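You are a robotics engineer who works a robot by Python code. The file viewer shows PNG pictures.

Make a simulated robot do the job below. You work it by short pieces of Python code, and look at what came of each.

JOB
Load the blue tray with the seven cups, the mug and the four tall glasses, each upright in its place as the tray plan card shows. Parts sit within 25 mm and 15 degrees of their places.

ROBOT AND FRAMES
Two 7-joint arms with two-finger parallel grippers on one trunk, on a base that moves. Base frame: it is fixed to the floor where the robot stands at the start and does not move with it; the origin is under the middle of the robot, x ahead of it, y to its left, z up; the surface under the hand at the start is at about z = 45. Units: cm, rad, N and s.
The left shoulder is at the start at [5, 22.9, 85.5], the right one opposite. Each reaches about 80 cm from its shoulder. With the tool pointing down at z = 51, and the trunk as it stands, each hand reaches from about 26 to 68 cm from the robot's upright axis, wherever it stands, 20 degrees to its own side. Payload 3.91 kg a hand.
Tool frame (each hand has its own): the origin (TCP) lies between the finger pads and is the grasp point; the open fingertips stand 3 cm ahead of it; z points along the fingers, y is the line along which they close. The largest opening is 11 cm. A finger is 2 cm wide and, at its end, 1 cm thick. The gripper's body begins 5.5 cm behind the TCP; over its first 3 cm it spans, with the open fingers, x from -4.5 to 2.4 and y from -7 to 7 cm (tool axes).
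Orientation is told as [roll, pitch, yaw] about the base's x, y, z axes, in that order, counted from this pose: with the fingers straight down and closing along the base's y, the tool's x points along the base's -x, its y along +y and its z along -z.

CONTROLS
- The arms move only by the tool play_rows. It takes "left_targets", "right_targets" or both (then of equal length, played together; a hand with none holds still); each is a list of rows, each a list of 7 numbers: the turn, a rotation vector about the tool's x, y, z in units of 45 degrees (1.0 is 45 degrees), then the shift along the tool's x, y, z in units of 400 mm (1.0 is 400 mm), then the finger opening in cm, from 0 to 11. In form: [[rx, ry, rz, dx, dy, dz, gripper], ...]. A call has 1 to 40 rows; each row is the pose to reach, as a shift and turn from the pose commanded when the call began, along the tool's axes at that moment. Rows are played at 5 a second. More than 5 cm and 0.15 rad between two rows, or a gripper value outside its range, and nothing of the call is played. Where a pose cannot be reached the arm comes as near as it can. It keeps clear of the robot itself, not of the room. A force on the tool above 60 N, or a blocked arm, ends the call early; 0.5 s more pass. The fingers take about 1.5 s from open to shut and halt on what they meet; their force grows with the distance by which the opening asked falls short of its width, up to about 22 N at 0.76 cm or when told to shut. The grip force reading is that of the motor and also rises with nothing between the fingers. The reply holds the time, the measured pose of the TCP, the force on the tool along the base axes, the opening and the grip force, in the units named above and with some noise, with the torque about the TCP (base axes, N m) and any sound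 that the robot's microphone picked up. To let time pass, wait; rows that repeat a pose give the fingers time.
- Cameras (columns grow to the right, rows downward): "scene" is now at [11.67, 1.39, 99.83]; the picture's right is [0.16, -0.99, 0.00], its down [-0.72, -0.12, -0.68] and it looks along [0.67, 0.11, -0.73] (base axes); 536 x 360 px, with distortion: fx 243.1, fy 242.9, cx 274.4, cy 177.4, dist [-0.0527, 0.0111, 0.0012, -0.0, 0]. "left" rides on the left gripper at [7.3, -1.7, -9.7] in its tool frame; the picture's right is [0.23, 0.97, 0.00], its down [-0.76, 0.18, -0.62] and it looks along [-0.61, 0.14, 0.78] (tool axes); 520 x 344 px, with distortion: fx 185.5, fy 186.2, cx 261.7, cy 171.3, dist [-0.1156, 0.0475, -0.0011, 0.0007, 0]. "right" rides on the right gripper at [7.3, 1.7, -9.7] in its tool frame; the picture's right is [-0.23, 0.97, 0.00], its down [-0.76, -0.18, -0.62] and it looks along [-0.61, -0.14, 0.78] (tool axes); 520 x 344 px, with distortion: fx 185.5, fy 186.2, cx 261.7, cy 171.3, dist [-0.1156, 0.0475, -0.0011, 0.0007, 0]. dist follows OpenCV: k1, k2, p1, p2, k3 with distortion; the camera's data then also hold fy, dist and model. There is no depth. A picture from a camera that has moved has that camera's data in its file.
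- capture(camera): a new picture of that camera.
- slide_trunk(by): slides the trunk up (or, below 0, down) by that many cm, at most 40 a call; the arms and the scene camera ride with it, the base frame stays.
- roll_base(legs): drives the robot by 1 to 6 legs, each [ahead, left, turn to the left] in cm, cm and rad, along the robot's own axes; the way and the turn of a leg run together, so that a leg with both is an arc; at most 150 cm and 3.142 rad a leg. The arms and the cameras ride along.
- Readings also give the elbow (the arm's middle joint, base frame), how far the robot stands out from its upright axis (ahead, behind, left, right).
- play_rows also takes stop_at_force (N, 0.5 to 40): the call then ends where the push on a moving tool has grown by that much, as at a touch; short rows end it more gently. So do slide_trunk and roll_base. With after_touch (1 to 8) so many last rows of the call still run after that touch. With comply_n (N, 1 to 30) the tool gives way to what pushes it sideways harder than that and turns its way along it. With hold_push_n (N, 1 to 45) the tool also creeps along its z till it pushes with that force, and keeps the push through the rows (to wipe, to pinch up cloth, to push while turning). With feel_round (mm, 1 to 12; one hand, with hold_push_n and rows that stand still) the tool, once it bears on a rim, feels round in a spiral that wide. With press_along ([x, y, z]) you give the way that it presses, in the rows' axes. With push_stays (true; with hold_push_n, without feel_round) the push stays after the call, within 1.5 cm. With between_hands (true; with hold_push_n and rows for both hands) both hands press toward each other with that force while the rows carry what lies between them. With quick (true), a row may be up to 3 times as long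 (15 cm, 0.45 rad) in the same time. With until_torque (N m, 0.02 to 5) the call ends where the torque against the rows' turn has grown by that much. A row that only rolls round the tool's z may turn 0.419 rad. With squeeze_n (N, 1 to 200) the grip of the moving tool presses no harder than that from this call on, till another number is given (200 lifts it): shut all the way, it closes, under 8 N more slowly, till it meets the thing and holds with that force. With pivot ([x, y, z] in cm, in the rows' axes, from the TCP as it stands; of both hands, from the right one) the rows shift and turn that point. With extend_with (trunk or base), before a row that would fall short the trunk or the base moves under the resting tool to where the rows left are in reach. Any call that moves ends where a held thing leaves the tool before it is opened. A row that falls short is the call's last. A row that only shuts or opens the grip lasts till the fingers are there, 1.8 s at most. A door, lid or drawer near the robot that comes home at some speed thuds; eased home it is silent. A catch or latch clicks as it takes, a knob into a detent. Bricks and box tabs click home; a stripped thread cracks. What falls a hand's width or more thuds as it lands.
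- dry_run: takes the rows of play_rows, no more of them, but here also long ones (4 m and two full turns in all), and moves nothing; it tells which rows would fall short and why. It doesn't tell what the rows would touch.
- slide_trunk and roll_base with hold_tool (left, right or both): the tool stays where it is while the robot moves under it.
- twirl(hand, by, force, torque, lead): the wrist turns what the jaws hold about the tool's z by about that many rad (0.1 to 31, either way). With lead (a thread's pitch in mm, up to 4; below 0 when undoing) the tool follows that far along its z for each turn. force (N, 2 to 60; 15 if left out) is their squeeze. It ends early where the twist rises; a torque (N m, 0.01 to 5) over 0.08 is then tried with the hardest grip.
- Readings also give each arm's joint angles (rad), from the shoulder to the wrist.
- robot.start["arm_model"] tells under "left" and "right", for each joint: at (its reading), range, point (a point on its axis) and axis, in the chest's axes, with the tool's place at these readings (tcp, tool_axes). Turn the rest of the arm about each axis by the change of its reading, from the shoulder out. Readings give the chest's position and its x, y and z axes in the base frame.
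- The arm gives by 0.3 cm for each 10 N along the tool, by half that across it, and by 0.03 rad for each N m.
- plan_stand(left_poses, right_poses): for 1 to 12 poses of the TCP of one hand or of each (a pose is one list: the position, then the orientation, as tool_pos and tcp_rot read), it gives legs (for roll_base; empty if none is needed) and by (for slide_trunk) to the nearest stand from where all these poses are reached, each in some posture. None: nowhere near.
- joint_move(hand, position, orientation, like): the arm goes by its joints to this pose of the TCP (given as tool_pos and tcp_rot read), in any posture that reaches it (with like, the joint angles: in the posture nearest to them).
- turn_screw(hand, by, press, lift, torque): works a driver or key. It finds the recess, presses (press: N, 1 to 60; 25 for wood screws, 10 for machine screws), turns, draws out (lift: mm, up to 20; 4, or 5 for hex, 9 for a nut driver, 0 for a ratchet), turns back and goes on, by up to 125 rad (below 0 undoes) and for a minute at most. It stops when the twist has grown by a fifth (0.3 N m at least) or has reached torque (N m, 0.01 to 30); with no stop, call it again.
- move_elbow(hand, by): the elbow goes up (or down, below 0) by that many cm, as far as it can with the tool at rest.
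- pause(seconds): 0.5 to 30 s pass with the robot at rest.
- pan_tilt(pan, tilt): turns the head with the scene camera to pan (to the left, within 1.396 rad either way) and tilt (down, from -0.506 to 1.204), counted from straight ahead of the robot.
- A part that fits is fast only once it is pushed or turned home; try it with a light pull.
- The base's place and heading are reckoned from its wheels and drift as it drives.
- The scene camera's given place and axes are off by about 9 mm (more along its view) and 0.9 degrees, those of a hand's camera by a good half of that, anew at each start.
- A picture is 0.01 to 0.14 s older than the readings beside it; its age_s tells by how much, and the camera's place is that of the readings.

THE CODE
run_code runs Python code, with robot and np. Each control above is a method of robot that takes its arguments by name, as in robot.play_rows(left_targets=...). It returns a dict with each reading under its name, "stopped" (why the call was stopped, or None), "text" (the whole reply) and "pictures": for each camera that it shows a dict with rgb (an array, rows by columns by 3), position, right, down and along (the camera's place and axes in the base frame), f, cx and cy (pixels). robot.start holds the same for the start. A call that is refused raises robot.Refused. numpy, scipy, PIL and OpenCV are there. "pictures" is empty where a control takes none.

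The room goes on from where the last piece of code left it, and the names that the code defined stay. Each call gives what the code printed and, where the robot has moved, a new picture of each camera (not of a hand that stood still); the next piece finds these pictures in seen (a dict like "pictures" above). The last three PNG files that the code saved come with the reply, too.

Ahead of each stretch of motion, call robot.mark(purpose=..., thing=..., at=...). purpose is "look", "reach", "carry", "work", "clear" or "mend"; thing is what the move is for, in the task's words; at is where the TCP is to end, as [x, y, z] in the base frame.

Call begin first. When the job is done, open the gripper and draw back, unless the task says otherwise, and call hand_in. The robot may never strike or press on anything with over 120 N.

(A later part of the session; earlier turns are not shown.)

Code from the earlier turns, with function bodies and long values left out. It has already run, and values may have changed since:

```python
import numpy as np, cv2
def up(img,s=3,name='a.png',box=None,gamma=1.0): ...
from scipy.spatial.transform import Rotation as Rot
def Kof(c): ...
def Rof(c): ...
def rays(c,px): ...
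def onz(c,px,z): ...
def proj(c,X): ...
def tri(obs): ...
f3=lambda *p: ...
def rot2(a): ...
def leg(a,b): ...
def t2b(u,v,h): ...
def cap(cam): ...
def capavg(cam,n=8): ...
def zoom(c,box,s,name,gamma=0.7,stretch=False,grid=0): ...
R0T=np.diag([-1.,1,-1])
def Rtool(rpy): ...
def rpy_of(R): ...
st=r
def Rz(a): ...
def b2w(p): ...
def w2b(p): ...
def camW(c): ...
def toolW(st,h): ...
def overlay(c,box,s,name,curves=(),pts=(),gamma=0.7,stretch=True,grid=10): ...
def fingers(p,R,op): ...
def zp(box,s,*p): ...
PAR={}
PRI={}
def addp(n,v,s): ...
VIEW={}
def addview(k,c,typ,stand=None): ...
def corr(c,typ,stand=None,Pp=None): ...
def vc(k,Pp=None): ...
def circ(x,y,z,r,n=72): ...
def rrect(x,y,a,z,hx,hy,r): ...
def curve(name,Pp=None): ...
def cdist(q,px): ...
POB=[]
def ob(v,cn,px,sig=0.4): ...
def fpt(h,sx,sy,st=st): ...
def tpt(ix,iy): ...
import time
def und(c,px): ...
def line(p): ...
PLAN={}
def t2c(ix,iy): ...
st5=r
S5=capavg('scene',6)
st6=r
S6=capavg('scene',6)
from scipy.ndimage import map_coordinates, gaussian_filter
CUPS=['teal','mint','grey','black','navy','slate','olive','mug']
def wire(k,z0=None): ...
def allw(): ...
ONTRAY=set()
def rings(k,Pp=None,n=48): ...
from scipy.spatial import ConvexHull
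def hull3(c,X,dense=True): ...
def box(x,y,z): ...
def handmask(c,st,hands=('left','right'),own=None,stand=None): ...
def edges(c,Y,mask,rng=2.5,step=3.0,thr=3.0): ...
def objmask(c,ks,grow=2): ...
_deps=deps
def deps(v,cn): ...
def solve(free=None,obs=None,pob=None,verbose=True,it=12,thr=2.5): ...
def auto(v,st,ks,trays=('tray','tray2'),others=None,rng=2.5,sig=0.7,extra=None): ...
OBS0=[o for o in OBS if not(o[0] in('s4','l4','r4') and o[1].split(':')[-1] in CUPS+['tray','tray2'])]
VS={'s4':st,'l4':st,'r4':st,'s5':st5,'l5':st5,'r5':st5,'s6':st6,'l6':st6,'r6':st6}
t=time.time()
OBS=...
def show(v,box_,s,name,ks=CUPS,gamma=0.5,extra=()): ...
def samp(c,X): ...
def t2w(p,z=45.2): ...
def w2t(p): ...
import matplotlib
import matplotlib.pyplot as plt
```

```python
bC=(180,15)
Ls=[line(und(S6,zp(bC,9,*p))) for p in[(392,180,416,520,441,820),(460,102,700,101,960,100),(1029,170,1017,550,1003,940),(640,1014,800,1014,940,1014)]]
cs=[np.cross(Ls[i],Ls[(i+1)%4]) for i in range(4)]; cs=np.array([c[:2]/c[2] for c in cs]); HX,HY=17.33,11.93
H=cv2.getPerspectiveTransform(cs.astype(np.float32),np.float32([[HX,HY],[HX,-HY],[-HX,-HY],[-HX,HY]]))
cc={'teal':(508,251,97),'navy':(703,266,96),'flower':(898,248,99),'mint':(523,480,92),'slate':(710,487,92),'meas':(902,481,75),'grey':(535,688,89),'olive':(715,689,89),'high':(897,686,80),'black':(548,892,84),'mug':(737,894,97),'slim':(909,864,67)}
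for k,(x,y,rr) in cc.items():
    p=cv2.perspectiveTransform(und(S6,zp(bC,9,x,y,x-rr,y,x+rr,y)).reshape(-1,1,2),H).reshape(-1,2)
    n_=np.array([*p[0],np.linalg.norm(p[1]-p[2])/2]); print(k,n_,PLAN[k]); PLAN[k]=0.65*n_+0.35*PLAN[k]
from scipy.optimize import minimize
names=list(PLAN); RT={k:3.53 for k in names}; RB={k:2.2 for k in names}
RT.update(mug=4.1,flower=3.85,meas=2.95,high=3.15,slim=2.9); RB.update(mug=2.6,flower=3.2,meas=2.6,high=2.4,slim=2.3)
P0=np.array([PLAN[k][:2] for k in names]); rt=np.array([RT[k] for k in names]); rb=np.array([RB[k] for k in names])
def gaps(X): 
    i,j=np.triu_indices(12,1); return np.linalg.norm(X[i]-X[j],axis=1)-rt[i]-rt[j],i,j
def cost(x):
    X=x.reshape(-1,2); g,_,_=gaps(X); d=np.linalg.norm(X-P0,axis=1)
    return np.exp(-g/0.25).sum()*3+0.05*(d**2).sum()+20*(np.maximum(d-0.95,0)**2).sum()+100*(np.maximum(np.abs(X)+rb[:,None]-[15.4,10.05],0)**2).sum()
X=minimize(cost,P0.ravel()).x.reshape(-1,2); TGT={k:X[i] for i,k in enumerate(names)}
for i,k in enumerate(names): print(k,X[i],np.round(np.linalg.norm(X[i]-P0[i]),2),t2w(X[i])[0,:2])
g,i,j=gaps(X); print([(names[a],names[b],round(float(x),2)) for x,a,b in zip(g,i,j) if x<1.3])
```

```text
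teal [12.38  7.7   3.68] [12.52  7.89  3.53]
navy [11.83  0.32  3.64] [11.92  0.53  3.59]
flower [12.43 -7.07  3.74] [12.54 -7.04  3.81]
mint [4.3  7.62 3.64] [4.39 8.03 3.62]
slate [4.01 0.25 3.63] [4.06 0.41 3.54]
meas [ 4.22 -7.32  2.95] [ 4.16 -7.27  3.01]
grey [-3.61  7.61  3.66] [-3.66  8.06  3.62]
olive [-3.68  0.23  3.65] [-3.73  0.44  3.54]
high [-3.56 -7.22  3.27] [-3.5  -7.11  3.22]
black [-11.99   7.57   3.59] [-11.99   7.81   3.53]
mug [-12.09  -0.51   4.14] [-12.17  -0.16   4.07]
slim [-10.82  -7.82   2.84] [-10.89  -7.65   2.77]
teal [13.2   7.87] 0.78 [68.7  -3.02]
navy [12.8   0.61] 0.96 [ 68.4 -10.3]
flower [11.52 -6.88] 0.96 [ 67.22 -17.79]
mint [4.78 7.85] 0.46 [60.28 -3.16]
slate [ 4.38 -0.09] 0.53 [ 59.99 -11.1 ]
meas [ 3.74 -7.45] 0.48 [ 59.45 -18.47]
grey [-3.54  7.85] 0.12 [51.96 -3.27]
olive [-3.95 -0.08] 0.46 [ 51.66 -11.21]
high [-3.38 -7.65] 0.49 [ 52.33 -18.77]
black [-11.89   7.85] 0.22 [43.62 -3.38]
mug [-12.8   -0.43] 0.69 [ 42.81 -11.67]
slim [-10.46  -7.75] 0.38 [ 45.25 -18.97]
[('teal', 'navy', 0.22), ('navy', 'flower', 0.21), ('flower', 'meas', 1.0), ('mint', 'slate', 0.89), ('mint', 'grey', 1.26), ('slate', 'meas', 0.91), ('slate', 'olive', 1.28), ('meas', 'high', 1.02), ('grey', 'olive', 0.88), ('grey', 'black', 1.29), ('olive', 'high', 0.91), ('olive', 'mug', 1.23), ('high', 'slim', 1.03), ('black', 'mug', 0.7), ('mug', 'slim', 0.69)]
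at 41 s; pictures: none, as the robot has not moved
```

```python
X0=P0.copy(); X0[1,0]=10.8; X0[0,0]=13.1
def cost(x):
    X=x.reshape(-1,2); g,_,_=gaps(X); d=np.linalg.norm(X-P0,axis=1)
    return np.exp(-g/0.25).sum()*3+0.05*(d**2).sum()+20*(np.maximum(d-1.05,0)**2).sum()+100*(np.maximum(np.abs(X)+rb[:,None]-[15.4,10.05],0)**2).sum()
X=minimize(cost,X0.ravel(),method='L-BFGS-B',bounds=[(None,None)]*2+[(10,11.2)]+[(None,None)]*21).x.reshape(-1,2); TGT={k:X[i].copy() for i,k in enumerate(names)}
for i,k in enumerate(names): print(k,X[i],np.round(np.linalg.norm(X[i]-P0[i]),2),t2w(X[i])[0,:2])
g,i,j=gaps(X); print([(names[a],names[b],round(float(x),2)) for x,a,b in zip(g,i,j) if x<1.3])
for k,a,b,rr in[('x1',(155,179),(295,127),3.2),('x2',(136,221),(318,65),3.5),('x3',(78,223),(383,79),4)]:
    Xx,e=tri([(vc('s6'),np.array(a)),(vc('l6'),np.array(b))]); print(k,Xx,e); addp(k,[*Xx,rr,2.6],[1,1,1,1,1])
print('card',tri([(vc('s6'),zp(bC,9,47,72)[0]),(vc('s5'),f3(592,227)[0]),(vc('s2'),f3(1098,523)[0])])[0],tri([(vc('s6'),zp(bC,9,1468,65)[0]),(vc('s5'),f3(1000,227)[0]),(vc('s2'),f3(496,636)[0])])[0],onz(vc('s6'),zp(bC,9,1365,1055,620,1045),44.9))
def Rh(psi,tilt=0): return Rot.from_euler('z',np.radians(psi)).as_matrix()@Rot.from_euler('y',-np.radians(tilt)).as_matrix()@R0T
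def fclear(c,R,op,obst,d=0.7):
    # smallest gap between the fingers (and their vertical way in) and the obstacles; c = rim centre
    p=np.array(c)-d*R[:,2]; pts=np.array([[x,s*(op/2+y),z] for s in(1,-1) for x in np.linspace(-1,1,9) for y in(0,.25,.5,.75,1) for z in np.linspace(0.5,3,6)]+[[x,s*(op/2+y),z] for s in(1,-1) for x in np.linspace(-1,1,9) for y in(0,.6,1.2,1.7) for z in np.linspace(-3,0.5,6)])@R.T+p
    best=(9,None)
    for k,o in obst.items():
        m=pts[:,2]<o[2]
        if m.any(): best=min(best,(round(float(np.linalg.norm(pts[m,:2]-o[:2],axis=1).min()-o[3]),2),k),key=lambda t:t[0])
    return best
def reach(p,R,sh=(12.9,18.4,80.7)): return np.linalg.norm(np.array(p)-19*R[:,2]-sh)
def sim(order):
    ob_={k:PAR[k][:4].copy() for k in CUPS+['x1','x2','x3','gF','gD']}
    for k in CUPS[:7]: ob_[k][3]=3.53
    for k,tilt in order:
        o=ob_.pop(k); t=t2w(TGT[k],o[2]+0.3)[0]; print(k,'tilt',tilt)
        for nm,c,op in(('pick ',o[:3],2*o[3]+1.4),('place',t,2*o[3]+0.8)):
            print('  ',nm,' '.join('%d:%.1f/%.1f'%(ps,fclear(c,Rh(ps,tilt),op,ob_)[0],reach(c-0.7*Rh(ps,tilt)[:,2],Rh(ps,tilt))) for ps in(-90,-75,-60,-50,-45,-40,-30,-15,0,15,30,40,45,50,60)))
        ob_[k]=np.r_[t,o[3]]
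sim([('grey',0),('black',0),('navy',8),('slate',18),('olive',8),('mug',0),('mint',0),('teal',0)])
```

```text
teal [13.2   7.86] 0.78 [68.71 -3.03]
navy [10.88  0.79] 1.06 [ 66.48 -10.14]
flower [12.2  -6.86] 0.33 [ 67.9  -17.77]
mint [4.82 7.85] 0.5 [60.33 -3.16]
slate [ 3.21 -0.08] 0.91 [ 58.82 -11.11]
meas [ 4.32 -7.45] 0.19 [ 60.03 -18.47]
grey [-3.51  7.85] 0.14 [51.99 -3.27]
olive [-4.52 -0.1 ] 0.91 [ 51.09 -11.23]
high [-2.93 -7.65] 0.77 [ 52.78 -18.76]
black [-11.93   7.85] 0.21 [43.57 -3.38]
mug [-12.81  -0.5 ] 0.7 [ 42.81 -11.75]
slim [-10.09  -7.75] 0.75 [ 45.62 -18.96]
[('teal', 'navy', 0.38), ('navy', 'flower', 0.39), ('navy', 'slate', 0.66), ('flower', 'meas', 1.11), ('mint', 'slate', 1.04), ('mint', 'grey', 1.27), ('slate', 'meas', 0.97), ('slate', 'olive', 0.67), ('meas', 'high', 1.15), ('grey', 'olive', 0.95), ('olive', 'high', 1.04), ('olive', 'mug', 0.67), ('high', 'slim', 1.11), ('black', 'mug', 0.77), ('mug', 'slim', 0.74)]
x1 [55.73 23.73 51.46] [array([-0.6,  0.3]), array([-0.7,  0.3])]
x2 [44.33 23.65 51.84] [array([-0.3,  0.1]), array([-0.4,  0.1])]
x3 [43.29 34.89 52.55] [array([-0.1,  0. ]), array([-0.1,  0. ])]
card [91.61 19.87 73.65] [ 91.82 -21.96  73.53] [[ 81.62 -22.15  44.9 ]
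 [ 82.06   4.39  44.9 ]]
grey tilt 0
   pick  -90:-1.5/46.9 -75:-1.5/46.9 -60:-1.2/46.9 -50:-0.5/46.9 -45:-0.1/46.9 -40:0.3/46.9 -30:1.2/46.9 -15:2.3/46.9 0:3.5/46.9 15:3.0/46.9 30:2.1/46.9 40:1.7/46.9 45:1.4/46.9 50:1.0/46.9 60:0.1/46.9
   place -90:6.9/45.1 -75:8.0/45.1 -60:7.2/45.1 -50:6.5/45.1 -45:6.1/45.1 -40:5.7/45.1 -30:4.9/45.1 -15:4.0/45.1 0:3.5/45.1 15:3.5/45.1 30:3.4/45.1 40:3.6/45.1 45:3.7/45.1 50:4.0/45.1 60:4.6/45.1
black tilt 0
   pick  -90:-1.1/56.4 -75:-1.0/56.4 -60:0.0/56.4 -50:0.9/56.4 -45:1.2/56.4 -40:1.2/56.4 -30:0.3/56.4 -15:-0.9/56.4 0:-1.6/56.4 15:-1.5/56.4 30:-1.4/56.4 40:-0.8/56.4 45:-0.4/56.4 50:0.0/56.4 60:-0.7/56.4
   place -90:-0.0/38.1 -75:-0.1/38.1 -60:0.4/38.1 -50:1.1/38.1 -45:1.5/38.1 -40:1.9/38.1 -30:2.7/38.1 -15:3.8/38.1 0:4.1/38.1 15:3.9/38.1 30:2.8/38.1 40:2.0/38.1 45:1.6/38.1 50:1.2/38.1 60:0.5/38.1
navy tilt 8
   pick  -90:-1.7/53.9 -75:-1.1/53.2 -60:-0.9/52.5 -50:-0.2/52.2 -45:0.2/52.0 -40:0.6/51.8 -30:1.5/51.6 -15:2.6/51.3 0:3.8/51.3 15:3.4/51.5 30:2.3/51.8 40:1.5/52.1 45:1.1/52.3 50:0.7/52.5 60:-0.2/52.9
   place -90:7.7/59.8 -75:8.4/59.2 -60:9.0/58.7 -50:9.0/58.5 -45:9.0/58.4 -40:9.0/58.3 -30:9.0/58.3 -15:9.0/58.3 0:9.0/58.6 15:9.0/59.0 30:8.1/59.6 40:7.7/60.0 45:7.6/60.3 50:7.5/60.5 60:7.5/61.0
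slate tilt 18
   pick  -90:4.4/63.3 -75:4.7/61.7 -60:3.6/60.3 -50:2.8/59.6 -45:2.4/59.2 -40:2.0/58.9 -30:0.9/58.4 -15:-0.4/58.1 0:-1.0/58.1 15:-0.6/58.7 30:-0.4/59.6 40:-0.1/60.4 45:0.2/60.9 50:0.6/61.3 60:1.4/62.3
   place -90:-1.5/52.0 -75:-0.8/50.7 -60:-1.0/49.7 -50:-0.6/49.3 -45:-0.2/49.1 -40:0.1/49.0 -30:0.9/49.0 -15:2.0/49.3 0:2.7/50.0 15:1.6/51.1 30:1.1/52.5 40:1.3/53.5 45:0.9/54.0 50:0.5/54.6 60:-0.3/55.6
olive tilt 8
   pick  -90:7.4/61.6 -75:6.2/60.8 -60:5.4/60.2 -50:5.3/59.8 -45:5.3/59.6 -40:5.4/59.5 -30:5.4/59.2 -15:5.6/59.0 0:6.4/58.9 15:6.6/59.0 30:6.7/59.4 40:7.2/59.7 45:7.4/59.8 50:7.7/60.0 60:8.2/60.4
   place -90:-0.7/47.1 -75:-0.9/46.6 -60:-0.5/46.2 -50:0.2/46.0 -45:0.6/46.0 -40:0.4/46.0 -30:-0.2/46.0 -15:-0.5/46.2 0:-0.5/46.6 15:-0.5/47.1 30:0.2/47.7 40:1.0/48.2 45:0.7/48.4 50:0.3/48.7 60:-0.4/49.1
mug tilt 0
   pick  -90:3.5/58.8 -75:4.2/58.8 -60:5.5/58.8 -50:6.6/58.8 -45:7.1/58.8 -40:7.7/58.8 -30:8.5/58.8 -15:9.0/58.8 0:8.4/58.8 15:7.0/58.8 30:5.4/58.8 40:4.5/58.8 45:4.1/58.8 50:3.8/58.8 60:3.4/58.8
   place -90:-0.7/42.8 -75:-0.8/42.8 -60:-0.2/42.8 -50:0.6/42.8 -45:1.0/42.8 -40:0.5/42.8 -30:-0.2/42.8 -15:-0.7/42.8 0:-0.6/42.8 15:-0.4/42.8 30:0.6/42.8 40:1.4/42.8 45:1.7/42.8 50:1.2/42.8 60:0.3/42.8
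mint tilt 0
   pick  -90:6.9/37.4 -75:5.5/37.4 -60:4.2/37.4 -50:3.5/37.4 -45:3.2/37.4 -40:3.1/37.4 -30:3.0/37.4 -15:3.0/37.4 0:2.5/37.4 15:2.5/37.4 30:2.5/37.4 40:2.7/37.4 45:3.0/37.4 50:3.3/37.4 60:4.1/37.4
   place -90:-0.1/52.4 -75:-0.2/52.4 -60:0.3/52.4 -50:0.8/52.4 -45:0.4/52.4 -40:0.1/52.4 -30:-0.3/52.4 -15:-0.4/52.4 0:-0.5/52.4 15:-0.1/52.4 30:0.7/52.4 40:0.8/52.4 45:0.8/52.4 50:0.8/52.4 60:0.4/52.4
teal tilt 0
   pick  -90:1.3/44.3 -75:1.4/44.3 -60:2.1/44.3 -50:2.8/44.3 -45:3.2/44.3 -40:3.6/44.3 -30:4.5/44.3 -15:5.7/44.3 0:6.1/44.3 15:5.0/44.3 30:3.8/44.3 40:2.9/44.3 45:2.5/44.3 50:2.1/44.3 60:1.6/44.3
   place -90:-0.1/60.1 -75:-0.2/60.1 -60:0.4/60.1 -50:-0.2/60.1 -45:-0.6/60.1 -40:-0.8/60.1 -30:-1.1/60.1 -15:-1.0/60.1 0:-1.0/60.1 15:-0.2/60.1 30:0.9/60.1 40:1.7/60.1 45:1.6/60.1 50:1.2/60.1 60:0.5/60.1
at 41 s; pictures: none, as the robot has not moved
```

```python
STAND='st5'; LAST=st6
def pose(h,s=None):
    p,R=toolW(s or LAST,h); e=PAR[STAND]; return Rz(e[2])@p+[e[0],e[1],0],Rz(e[2])@R
def tobase(p): e=PAR[STAND]; return [round(float(x),1) for x in w2b(Rz(-e[2])@(np.array(p,float)-[e[0],e[1],0]))]
def blend(W,rad):
    W=[np.array(w,float) for w in W]; out=[W[0][None]]
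    rad=[rad]*len(W) if np.isscalar(rad) else [0]+list(rad)+[0]
    for i in range(1,len(W)-1):
        a,b,c=W[i-1],W[i],W[i+1]; la,lc=np.linalg.norm(a-b),np.linalg.norm(c-b)
        ra,rc=(rad[i],rad[i]) if np.isscalar(rad[i]) else rad[i]
        ra=min(ra,la*(0.999 if i==1 else 0.5)); rc=min(rc,lc*(0.999 if i==len(W)-2 else 0.5))
        t=np.linspace(0,1,25)[:,None]; out.append((1-t)**2*(b+(a-b)*ra/la)+2*t*(1-t)*b+t**2*(b+(c-b)*rc/lc))
    return np.vstack(out+[W[-1][None]])
def sstep(u,a,b): x=np.clip((u-a)/(b-a),0,1); return x*x*(3-2*x)
def path(h,W,R1=None,op=None,rad=5,v=20,acc=22,rotw=(0,1),opw=(0,1),rv=None,n=None,start=None,op0=None,wmax=0.62):
    p0,R0_=start or pose(h); R1=R0_ if R1 is None else R1
    C=blend([p0]+list(W),rad); s=np.r_[0,np.cumsum(np.linalg.norm(np.diff(C,axis=0),axis=1))]; L=s[-1]
    rv=Rot.from_matrix(R1@R0_.T).as_rotvec() if rv is None else np.array(rv); ang=np.linalg.norm(rv)
    u=np.linspace(0,1,400); Pu=np.stack([np.interp(u*L,s,C[:,j]) for j in range(3)],1); fu=sstep(u,*rotw); ds=L/399
    vl=np.minimum(v,wmax/(np.gradient(fu,u*L)*ang+1e-9))
    T=np.gradient(Pu,axis=0)/ds; kap=gaussian_filter(np.linalg.norm(np.gradient(T,axis=0),axis=1)/ds,4); vl=np.minimum(vl,np.sqrt(acc*1.5/(kap+1e-9)))
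    vl[0]=vl[-1]=0
    for i in range(1,400): vl[i]=min(vl[i],np.sqrt(vl[i-1]**2+2*acc*ds))
    for i in range(398,-1,-1): vl[i]=min(vl[i],np.sqrt(vl[i+1]**2+2*acc*0.7*ds))
    t=np.r_[0,np.cumsum(2*ds/(vl[1:]+vl[:-1]))]; n=n or int(np.ceil(t[-1]*5)); uu=np.interp(np.arange(1,n+1)/n*t[-1],t,u)
    op0=GRIP[h] if op0 is None else op0; op=op0 if op is None else op
    return [(np.array([np.interp(x*L,s,C[:,j]) for j in range(3)]),Rot.from_rotvec(rv*sstep(x,*rotw)).as_matrix()@R0_,op0+(op-op0)*sstep(x,*opw)) for x in uu]
GRIP={'left':11.,'right':11.}
def rows(h,ps):
    p0,R0_=pose(h)
    return [[*map(float,Rot.from_matrix(R0_.T@R).as_rotvec()/(np.pi/4)),*map(float,R0_.T@(p-p0)/40),float(np.clip(o,0,11))] for p,R,o in ps]
def psitilt(R):
    M=R@R0T; return np.round(np.degrees(Rot.from_matrix(M).as_euler('ZYX'))*[1,-1,1],1)
def brief(hs=('left',)):
    s=LAST
    for h in hs:
        p,R=pose(h); print(h,'t',s['t'],'p',p,'psi/tilt/roll',psitilt(R),'op',s[h+'_opening'],'gf',s[h+'_gripper_force'],'F',s[h+'_ft_force'],'q',np.round(s[h+'_joint angles'],2),'elbow',np.round(b2w(s[h+'_elbow']),1),'chest z',s['chest position'][2])
    if s['stopped']: print('STOPPED',s['stopped'])
    ex={k:v for k,v in s.items() if not k.startswith(('left_','right_')) and k not in('stopped','text','t','pictures','trunk travel left (down, up)','robot x, y, heading','stands out','chest position','chest axes','head pan, tilt','stops so far')}
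    if ex: print(ex)
def dry(**kw): 
    d=robot.dry_run(**{h+'_targets':rows(h,ps) for h,ps in kw.items()}); return d['text']
def play(opts={},**kw):
    global LAST
    LAST=robot.play_rows(**{h+'_targets':rows(h,ps) for h,ps in kw.items()},**opts)
    for h,ps in kw.items(): GRIP[h]=ps[-1][2]
    brief(tuple(kw)); return LAST
def mark(purpose,thing,p): robot.mark(purpose=purpose,thing=thing,at=tobase(p))
DG=0.7
o=PAR['black']; Rg=Rh(-43); hov=np.array([o[0],o[1],o[2]-DG*Rg[2,2]+5.0])
pl=path('left',[hov+[-2,1,8],hov],Rg,8.7,rad=8,rotw=(0,0.85),opw=(0,0.8))
pr=path('right',[[41,-40,72]],Rh(30,20),n=len(pl))
print(len(pl),hov,pl[-1][0]); print(dry(left=pl,right=pr))
```

```text
14 [67.9   7.56 60.68] [67.9   7.56 60.68]
every row is in reach
at 41 s; pictures: scene
```

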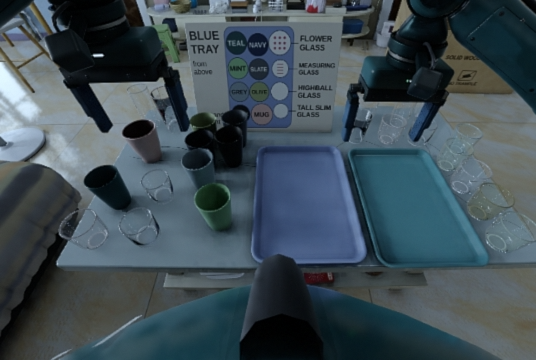

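```python
mark("reach","the black cup",hov-[0,0,5])
play(left=pl,right=pr)
NV=[7]; STS={}
def snap(cams=('left','scene'),n=3):
    global LAST
    i=NV[0]; NV[0]+=1; out=[]
    for cam in cams:
        k=cam[0]+str(i); addview(k,camW(capavg(cam,n)),cam,STAND); STS[k]=LAST; out.append(k)
    return out
vs=snap(('left','scene','right')); print(vs)
def fw(h='left'): return [(f,(0,255,255)) for f in fingers(*pose(h),LAST[h+'_opening'])]
show(vs[0],(100,20,420,230),4.5,'a.png',extra=fw()); show(vs[1],(120,40,380,230),5,'b.png',extra=fw()); show(vs[2],(0,0,520,240),3,'c.png');
```

```text
left t 44.4 p [67.9   7.67 60.66] psi/tilt/roll [-43.1  -0.1   0.2] op 8.7 gf 0.1 F [0.1, -0.2, -0.5] q [ 1.51  0.26 -1.47  0.94  1.47 -1.61 -0.09] elbow [43.4 24.5 78.9] chest z 80.47
right t 44.4 p [ 41.02 -40.21  71.76] psi/tilt/roll [30.  19.9 -0.3] op 11.01 gf 0.0 F [0.3, -0.9, 0.5] q [ 1.43  1.72 -1.08  2.29  1.79 -1.47  0.09] elbow [ 11.1 -58.5  81.7] chest z 80.47
{"left joints allow a turn about the tool's z of": [2.793, -3.142], "right joints allow a turn about the tool's z of": [2.793, -2.967]}
['l7', 's7', 'r7']
at 44 s; pictures: scene, right, left, a.png, b.png, c.png
```

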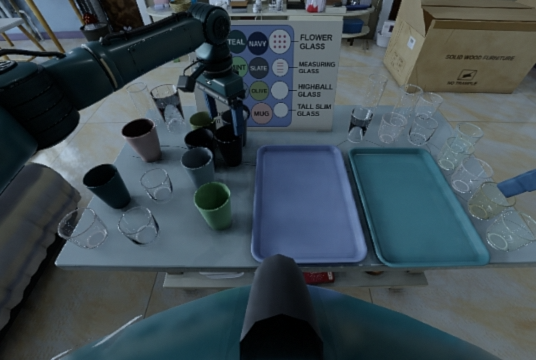

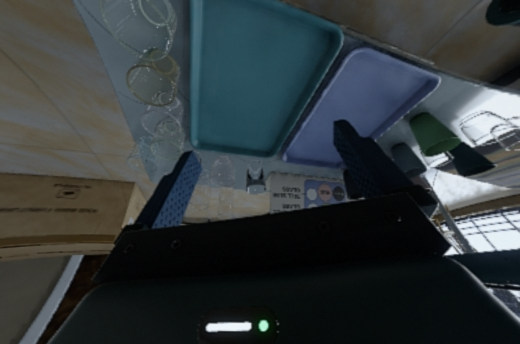

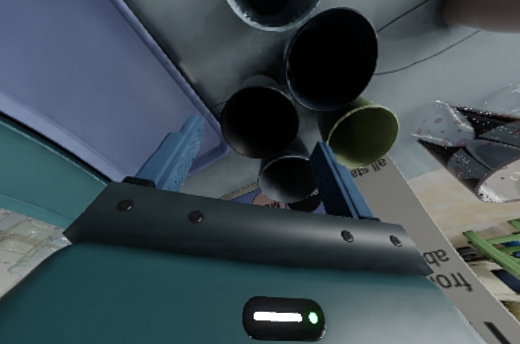

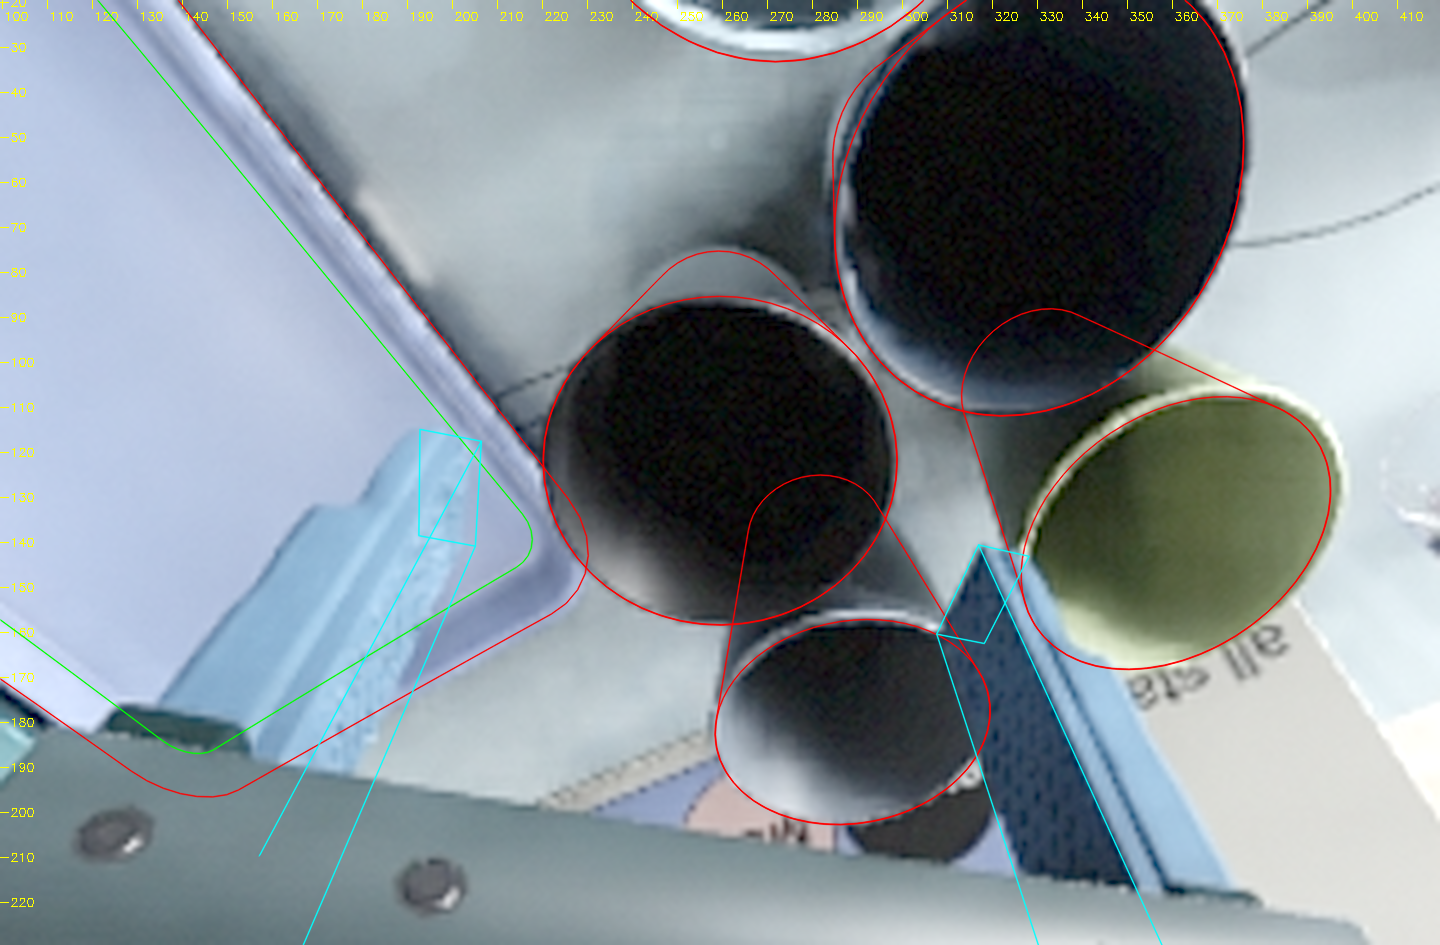

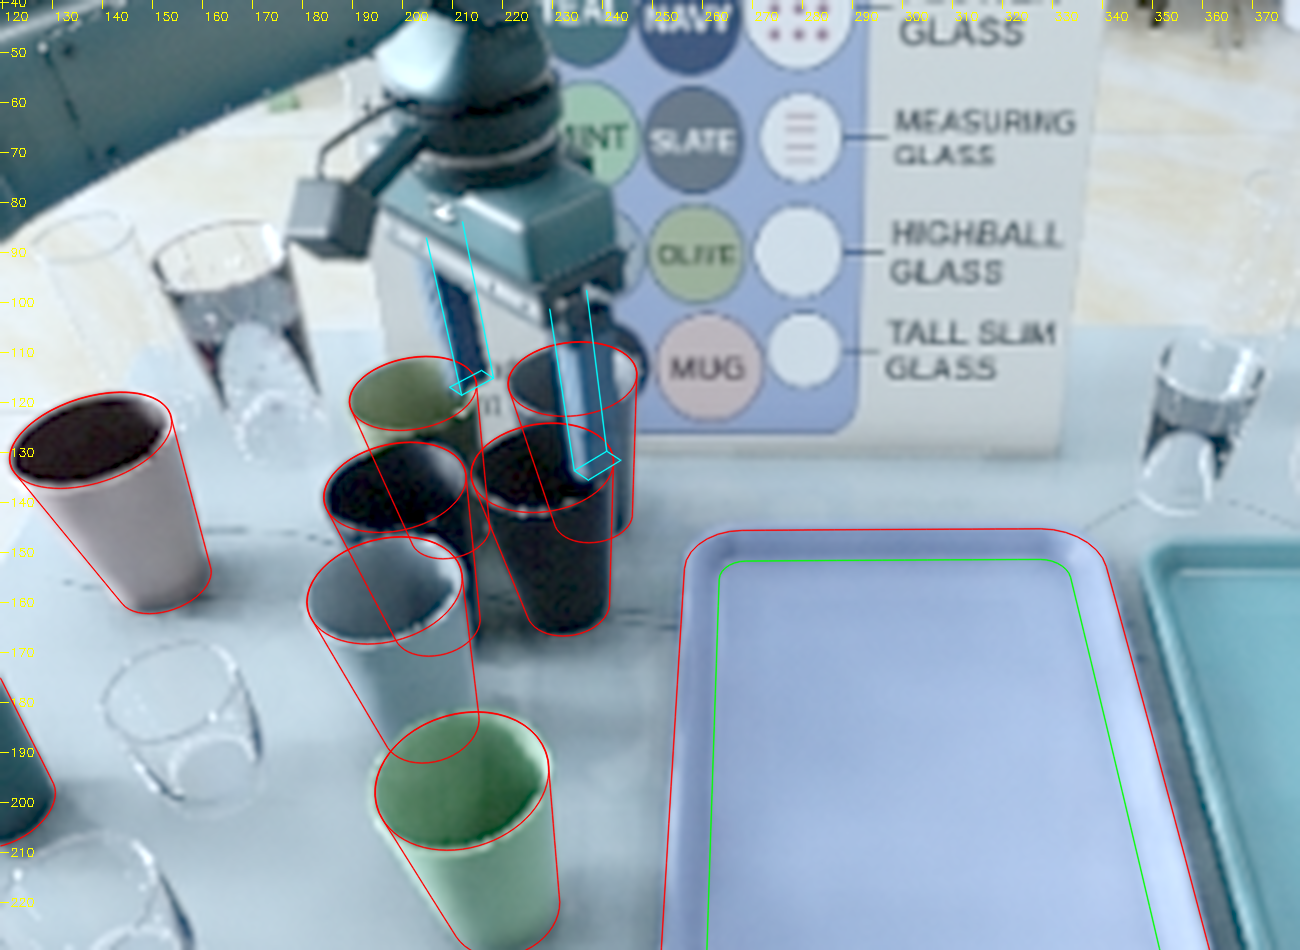

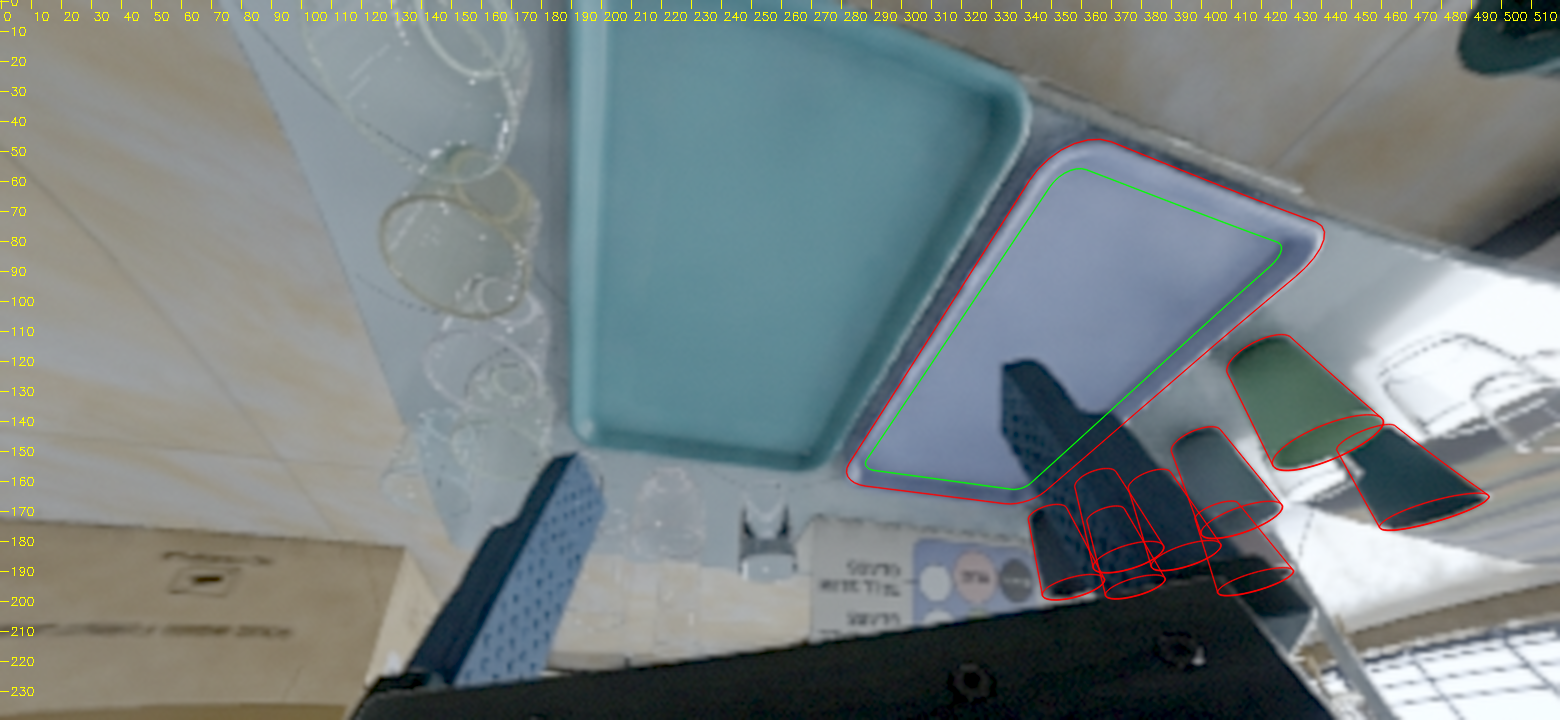

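```python
b=(100,20)
ob('l7','rim:olive',zp(b,4.5,1022,540,1090,440,1150,400,1240,382,1320,410,1347,490,1300,600,1215,657,1130,668),0.6)
ob('l7','rim:slate',zp(b,4.5,722,700,790,630,860,608,920,616,713,745,760,808,850,823),0.7)
ob('l7','rim:black',zp(b,4.5,541,460,590,355,720,294,830,335,898,455,860,560,720,624,600,580),0.6)
ob('l7','rim:navy',zp(b,4.5,836,220,860,340,960,413,1100,390,1210,280,1249,150,1220,30,880,85),0.7)
ob('l7','rim:grey',zp(b,4.5,660,18,780,56,880,25),0.8)
OBS+=auto('l7',STS['l7'],[],trays=('tray',),others=CUPS)+auto('r7',STS['r7'],['mint'],others=CUPS)
for k in CUPS[:7]: PRI[k][0][2:4]=[54.9,3.53]; PRI[k][1][2:4]=[0.05,0.012]
OBS=[o for o in OBS if o[0]!='l0']
t=time.time(); solve(['c_left','c_right','c_scene','tray','tab','st5']+CUPS,it=4,thr=1.8); print(time.time()-t)
```

```text
rms 0.8682077786614983
c_left [-0.09, 0.313, -0.064, 0.013, -0.008, -0.004] +- [0.02, 0.02, 0.03, 0.0, 0.0, 0.0]
c_right [-0.038, -0.298, -0.19, 0.006, 0.002, 0.008] +- [0.03, 0.03, 0.03, 0.0, 0.0, 0.0]
c_scene [-0.038, 0.606, 0.915, 0.004, 0.003, -0.002] +- [0.05, 0.05, 0.03, 0.0, 0.0, 0.0]
tray [55.605, -11.132, 0.012, 46.456, 17.278, 11.866, 3.133] +- [0.02, 0.02, 0.0, 0.02, 0.02, 0.01, 0.07]
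tab [44.784, 37.987, 41.112, -63.88, 0.016, 96.44] +- [0.03, 0.1, 0.16, 0.15, 0.0, 0.11]
st5 [-0.188, -0.006, 0.001] +- [0.01, 0.03, 0.0]
teal [53.821, 33.975, 54.845, 3.525, 2.402] +- [0.03, 0.04, 0.04, 0.01, 0.02]
mint [48.407, 8.101, 54.854, 3.478, 2.475] +- [0.02, 0.02, 0.03, 0.01, 0.02]
grey [59.169, 13.563, 54.914, 3.516, 2.451] +- [0.03, 0.02, 0.03, 0.01, 0.02]
black [67.908, 7.5, 54.977, 3.539, 2.344] +- [0.03, 0.02, 0.03, 0.01, 0.02]
navy [66.447, 14.651, 54.922, 3.522, 2.398] +- [0.03, 0.03, 0.03, 0.01, 0.04]
slate [75.546, 6.896, 54.908, 3.532, 2.357] +- [0.05, 0.03, 0.04, 0.01, 0.05]
olive [74.177, 15.41, 54.934, 3.523, 2.266] +- [0.04, 0.04, 0.04, 0.01, 0.09]
mug [69.91, 31.304, 55.418, 4.047, 2.612] +- [0.05, 0.04, 0.05, 0.02, 0.03]
  big s0 base:gF 4.015431860469217
  big l4 sil:olive 1.8552178395485723
  big l7 rim:olive 2.1958771246796647
  big s4 [116.44 288.06] 2.0747887344859253
27.489172220230103
at 44 s; pictures: none, as the robot has not moved
```

```python
def grasp(h,k,R,sq=12,dg=DG,xy=None):
    o=PAR[k]; c=np.array([*(o[:2] if xy is None else xy),o[2]]); g=c-dg*R[:,2]; p,_=pose(h)
    mid=np.array([g[0],g[1],p[2]-0.35*(p[2]-g[2])])
    ps=path(h,[mid,g],R,rad=1.0,v=8,acc=14,rotw=(0,0.5))
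    ps+=[(g,R,GRIP[h]),(g,R,0.)]
    play(dict(squeeze_n=sq),**{h:ps}); return g
g=grasp('left','black',Rg)
vs=snap(('left','scene'))
show(vs[0],(100,20,420,230),4.5,'a.png',extra=fw());
```

```text
left t 47.3 p [67.75  7.54 55.73] psi/tilt/roll [-43.2   0.2  -0.3] op 7.06 gf 10.4 F [0.8, 0.0, 0.3] q [ 1.44  0.25 -1.5   0.92  1.45 -1.52 -0.1 ] elbow [43.1 24.  76.4] chest z 80.67
{"left joints allow a turn about the tool's z of": [2.793, -3.142]}
at 47 s; pictures: scene, left, a.png
```

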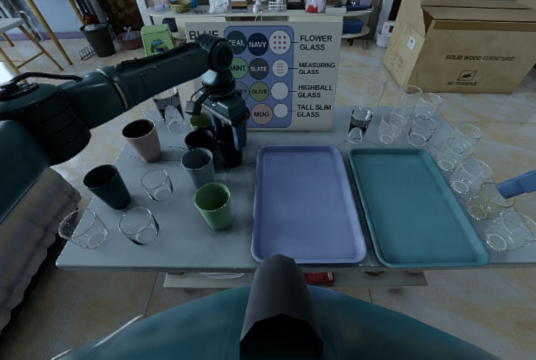

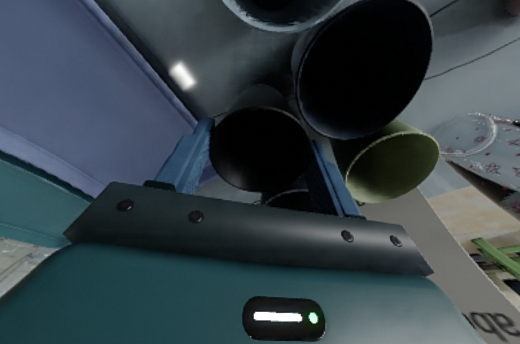

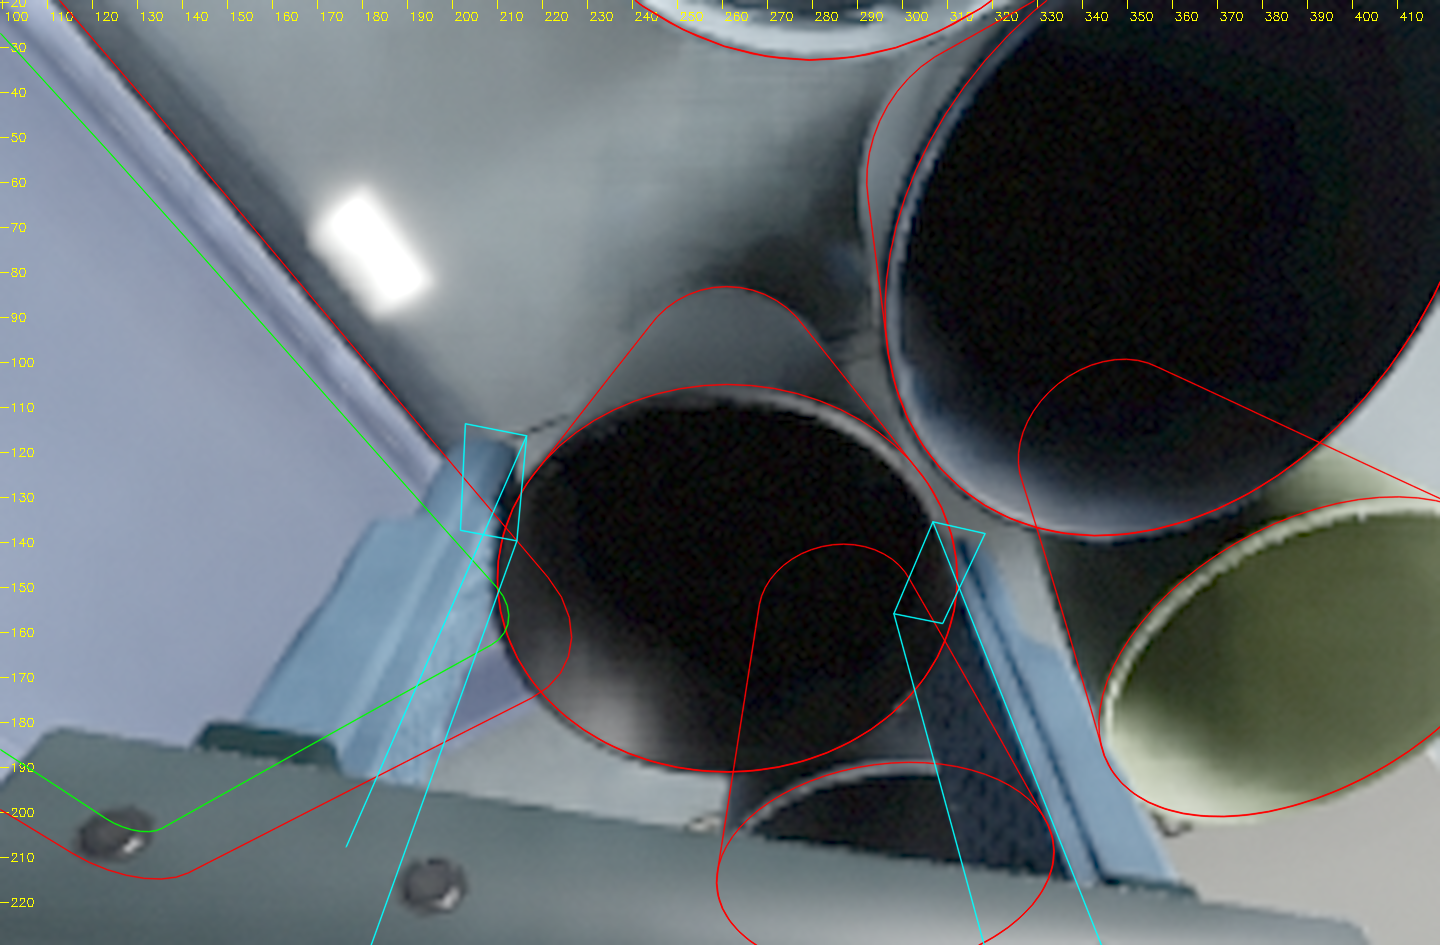

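```python
HELD={}
def hold(h,k):
    p,R=pose(h); o=PAR[k]; off=R.T@(o[:3]-p); off[1]=0; HELD[h]=dict(k=k,off=off,up=R.T@[0,0,1.],h=o[2]-PAR['tab'][0],z=p[2]); print('offset',off)
hold('left','black')
FLOOR=0.3
def placepose(h,k,R,xy=None):
    H_=HELD[h]; c=t2w(TGT[k] if xy is None else xy,0)[0]; p=c-R@H_['off']; p[2]=H_['z']+FLOOR; return p
p,_=pose('left'); g=placepose('left','black',Rg)
ps=path('left',[p+[-0.5,-0.5,5],[61,-3,p[2]+5],g+[0,0,4.5],g+[0,0,0.9]],Rg,rad=[3,7,3.5],v=18)
print(len(ps),dry(left=ps)); mark("carry","the black cup",g)
play(left=ps)
def touch(h,g,R,f=2.5,extra=0.6,step=0.22):
    p,_=pose(h); n=int(np.ceil((p[2]-g[2]+extra)/step))
    ps=[(np.array([g[0],g[1],p[2]-step*(i+1)]),R,GRIP[h]) for i in range(n)]
    return play(dict(stop_at_force=f),**{h:ps})
touch('left',g,Rg); print(g)
vs=snap(('left','scene','right'))
```

```text
offset [-0.14  0.    0.75]
16 every row is in reach
left t 50.9 p [43.75 -3.59 56.92] psi/tilt/roll [-42.7  -0.1  -0.2] op 7.06 gf 10.6 F [-0.4, 1.2, -0.3] q [ 1.41  0.33 -1.55  1.93  1.42 -1.6   0.84] elbow [42.4 26.6 75.5] chest z 80.22
{"left joints allow a turn about the tool's z of": [3.84, -2.269]}
left t 52.6 p [43.35 -3.26 56.11] psi/tilt/roll [-43.1   0.    0.1] op 7.06 gf 10.8 F [-0.6, 0.2, -0.3] q [ 1.4   0.34 -1.56  1.94  1.4  -1.59  0.84] elbow [42.6 26.8 75.1] chest z 80.21
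STOPPED stopped in row 6 (left hand): the force on the tool changed by as much as was asked; the commanded pose now lies on the row's line, as far along as the tool got
{"left joints allow a turn about the tool's z of": [3.84, -2.269], 'stopped in row 6 (left hand)': "the force on the tool changed by as much as was asked; the commanded pose now lies on the row's line, as far along as the tool got"}
[43.48 -3.34 56.03]
at 53 s; pictures: scene, left
```

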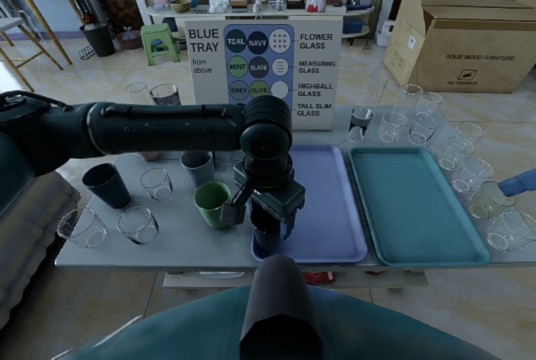

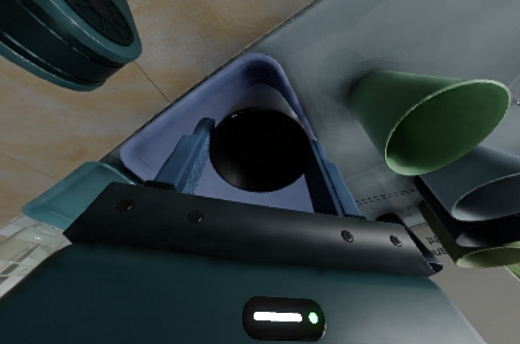

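```python
x=robot.capture(camera='left'); print(x.keys(), x['text'])
c=camW(x['pictures']['left']); print(c['position'], pose('left')[0]+pose('left')[1]@[7.3,-1.7,-9.7])
for k in('l4','l5','l6','l7','l8','l9'):
    s_=VS.get(k) or STS[k]; p,R=toolW(s_,'left'); print(k,(VIEW[k]['c']['position']-p)@R,Rot.from_matrix(Rof(VIEW[k]['c'])@R).as_rotvec().round(4).tolist())
def moved(k,xyz):
    global OBS
    OBS=[o for o in OBS if not(o[1].split(':')[-1]==k)]; PAR[k]=PAR[k].copy(); PAR[k][:3]=xyz; PRI[k]=(PAR[k].copy(),np.array([.5,.5,.05,.005,.01])); ONTRAY.add(k)
p,R=pose('left'); moved('black',p+R@HELD['left']['off'])
show(vs[0],(100,20,420,230),4.5,'a.png',extra=fw()); show(vs[1],(180,140,380,280),6,'b.png'); show(vs[2],(260,30,500,200),5,'c.png');
```

```text
dict_keys(['stopped', 'text', 'taken', 'pictures']) taken
[37.03  0.61 65.69] [36.85  0.46 65.81]
l4 [ 7.33 -1.65 -9.66] [0.5663, 0.4511, -1.2871]
l5 [ 7.32 -1.49 -9.72] [0.5679, 0.4538, -1.2873]
l6 [ 7.26 -1.45 -9.7 ] [0.5667, 0.4508, -1.2895]
l7 [ 7.3  -1.67 -9.55] [0.5658, 0.4512, -1.2894]
l8 [ 7.2  -1.62 -9.69] [0.5697, 0.4503, -1.2877]
l9 [ 7.42 -1.58 -9.58] [0.5695, 0.4498, -1.2879]
at 53 s; pictures: a.png, b.png, c.png
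```

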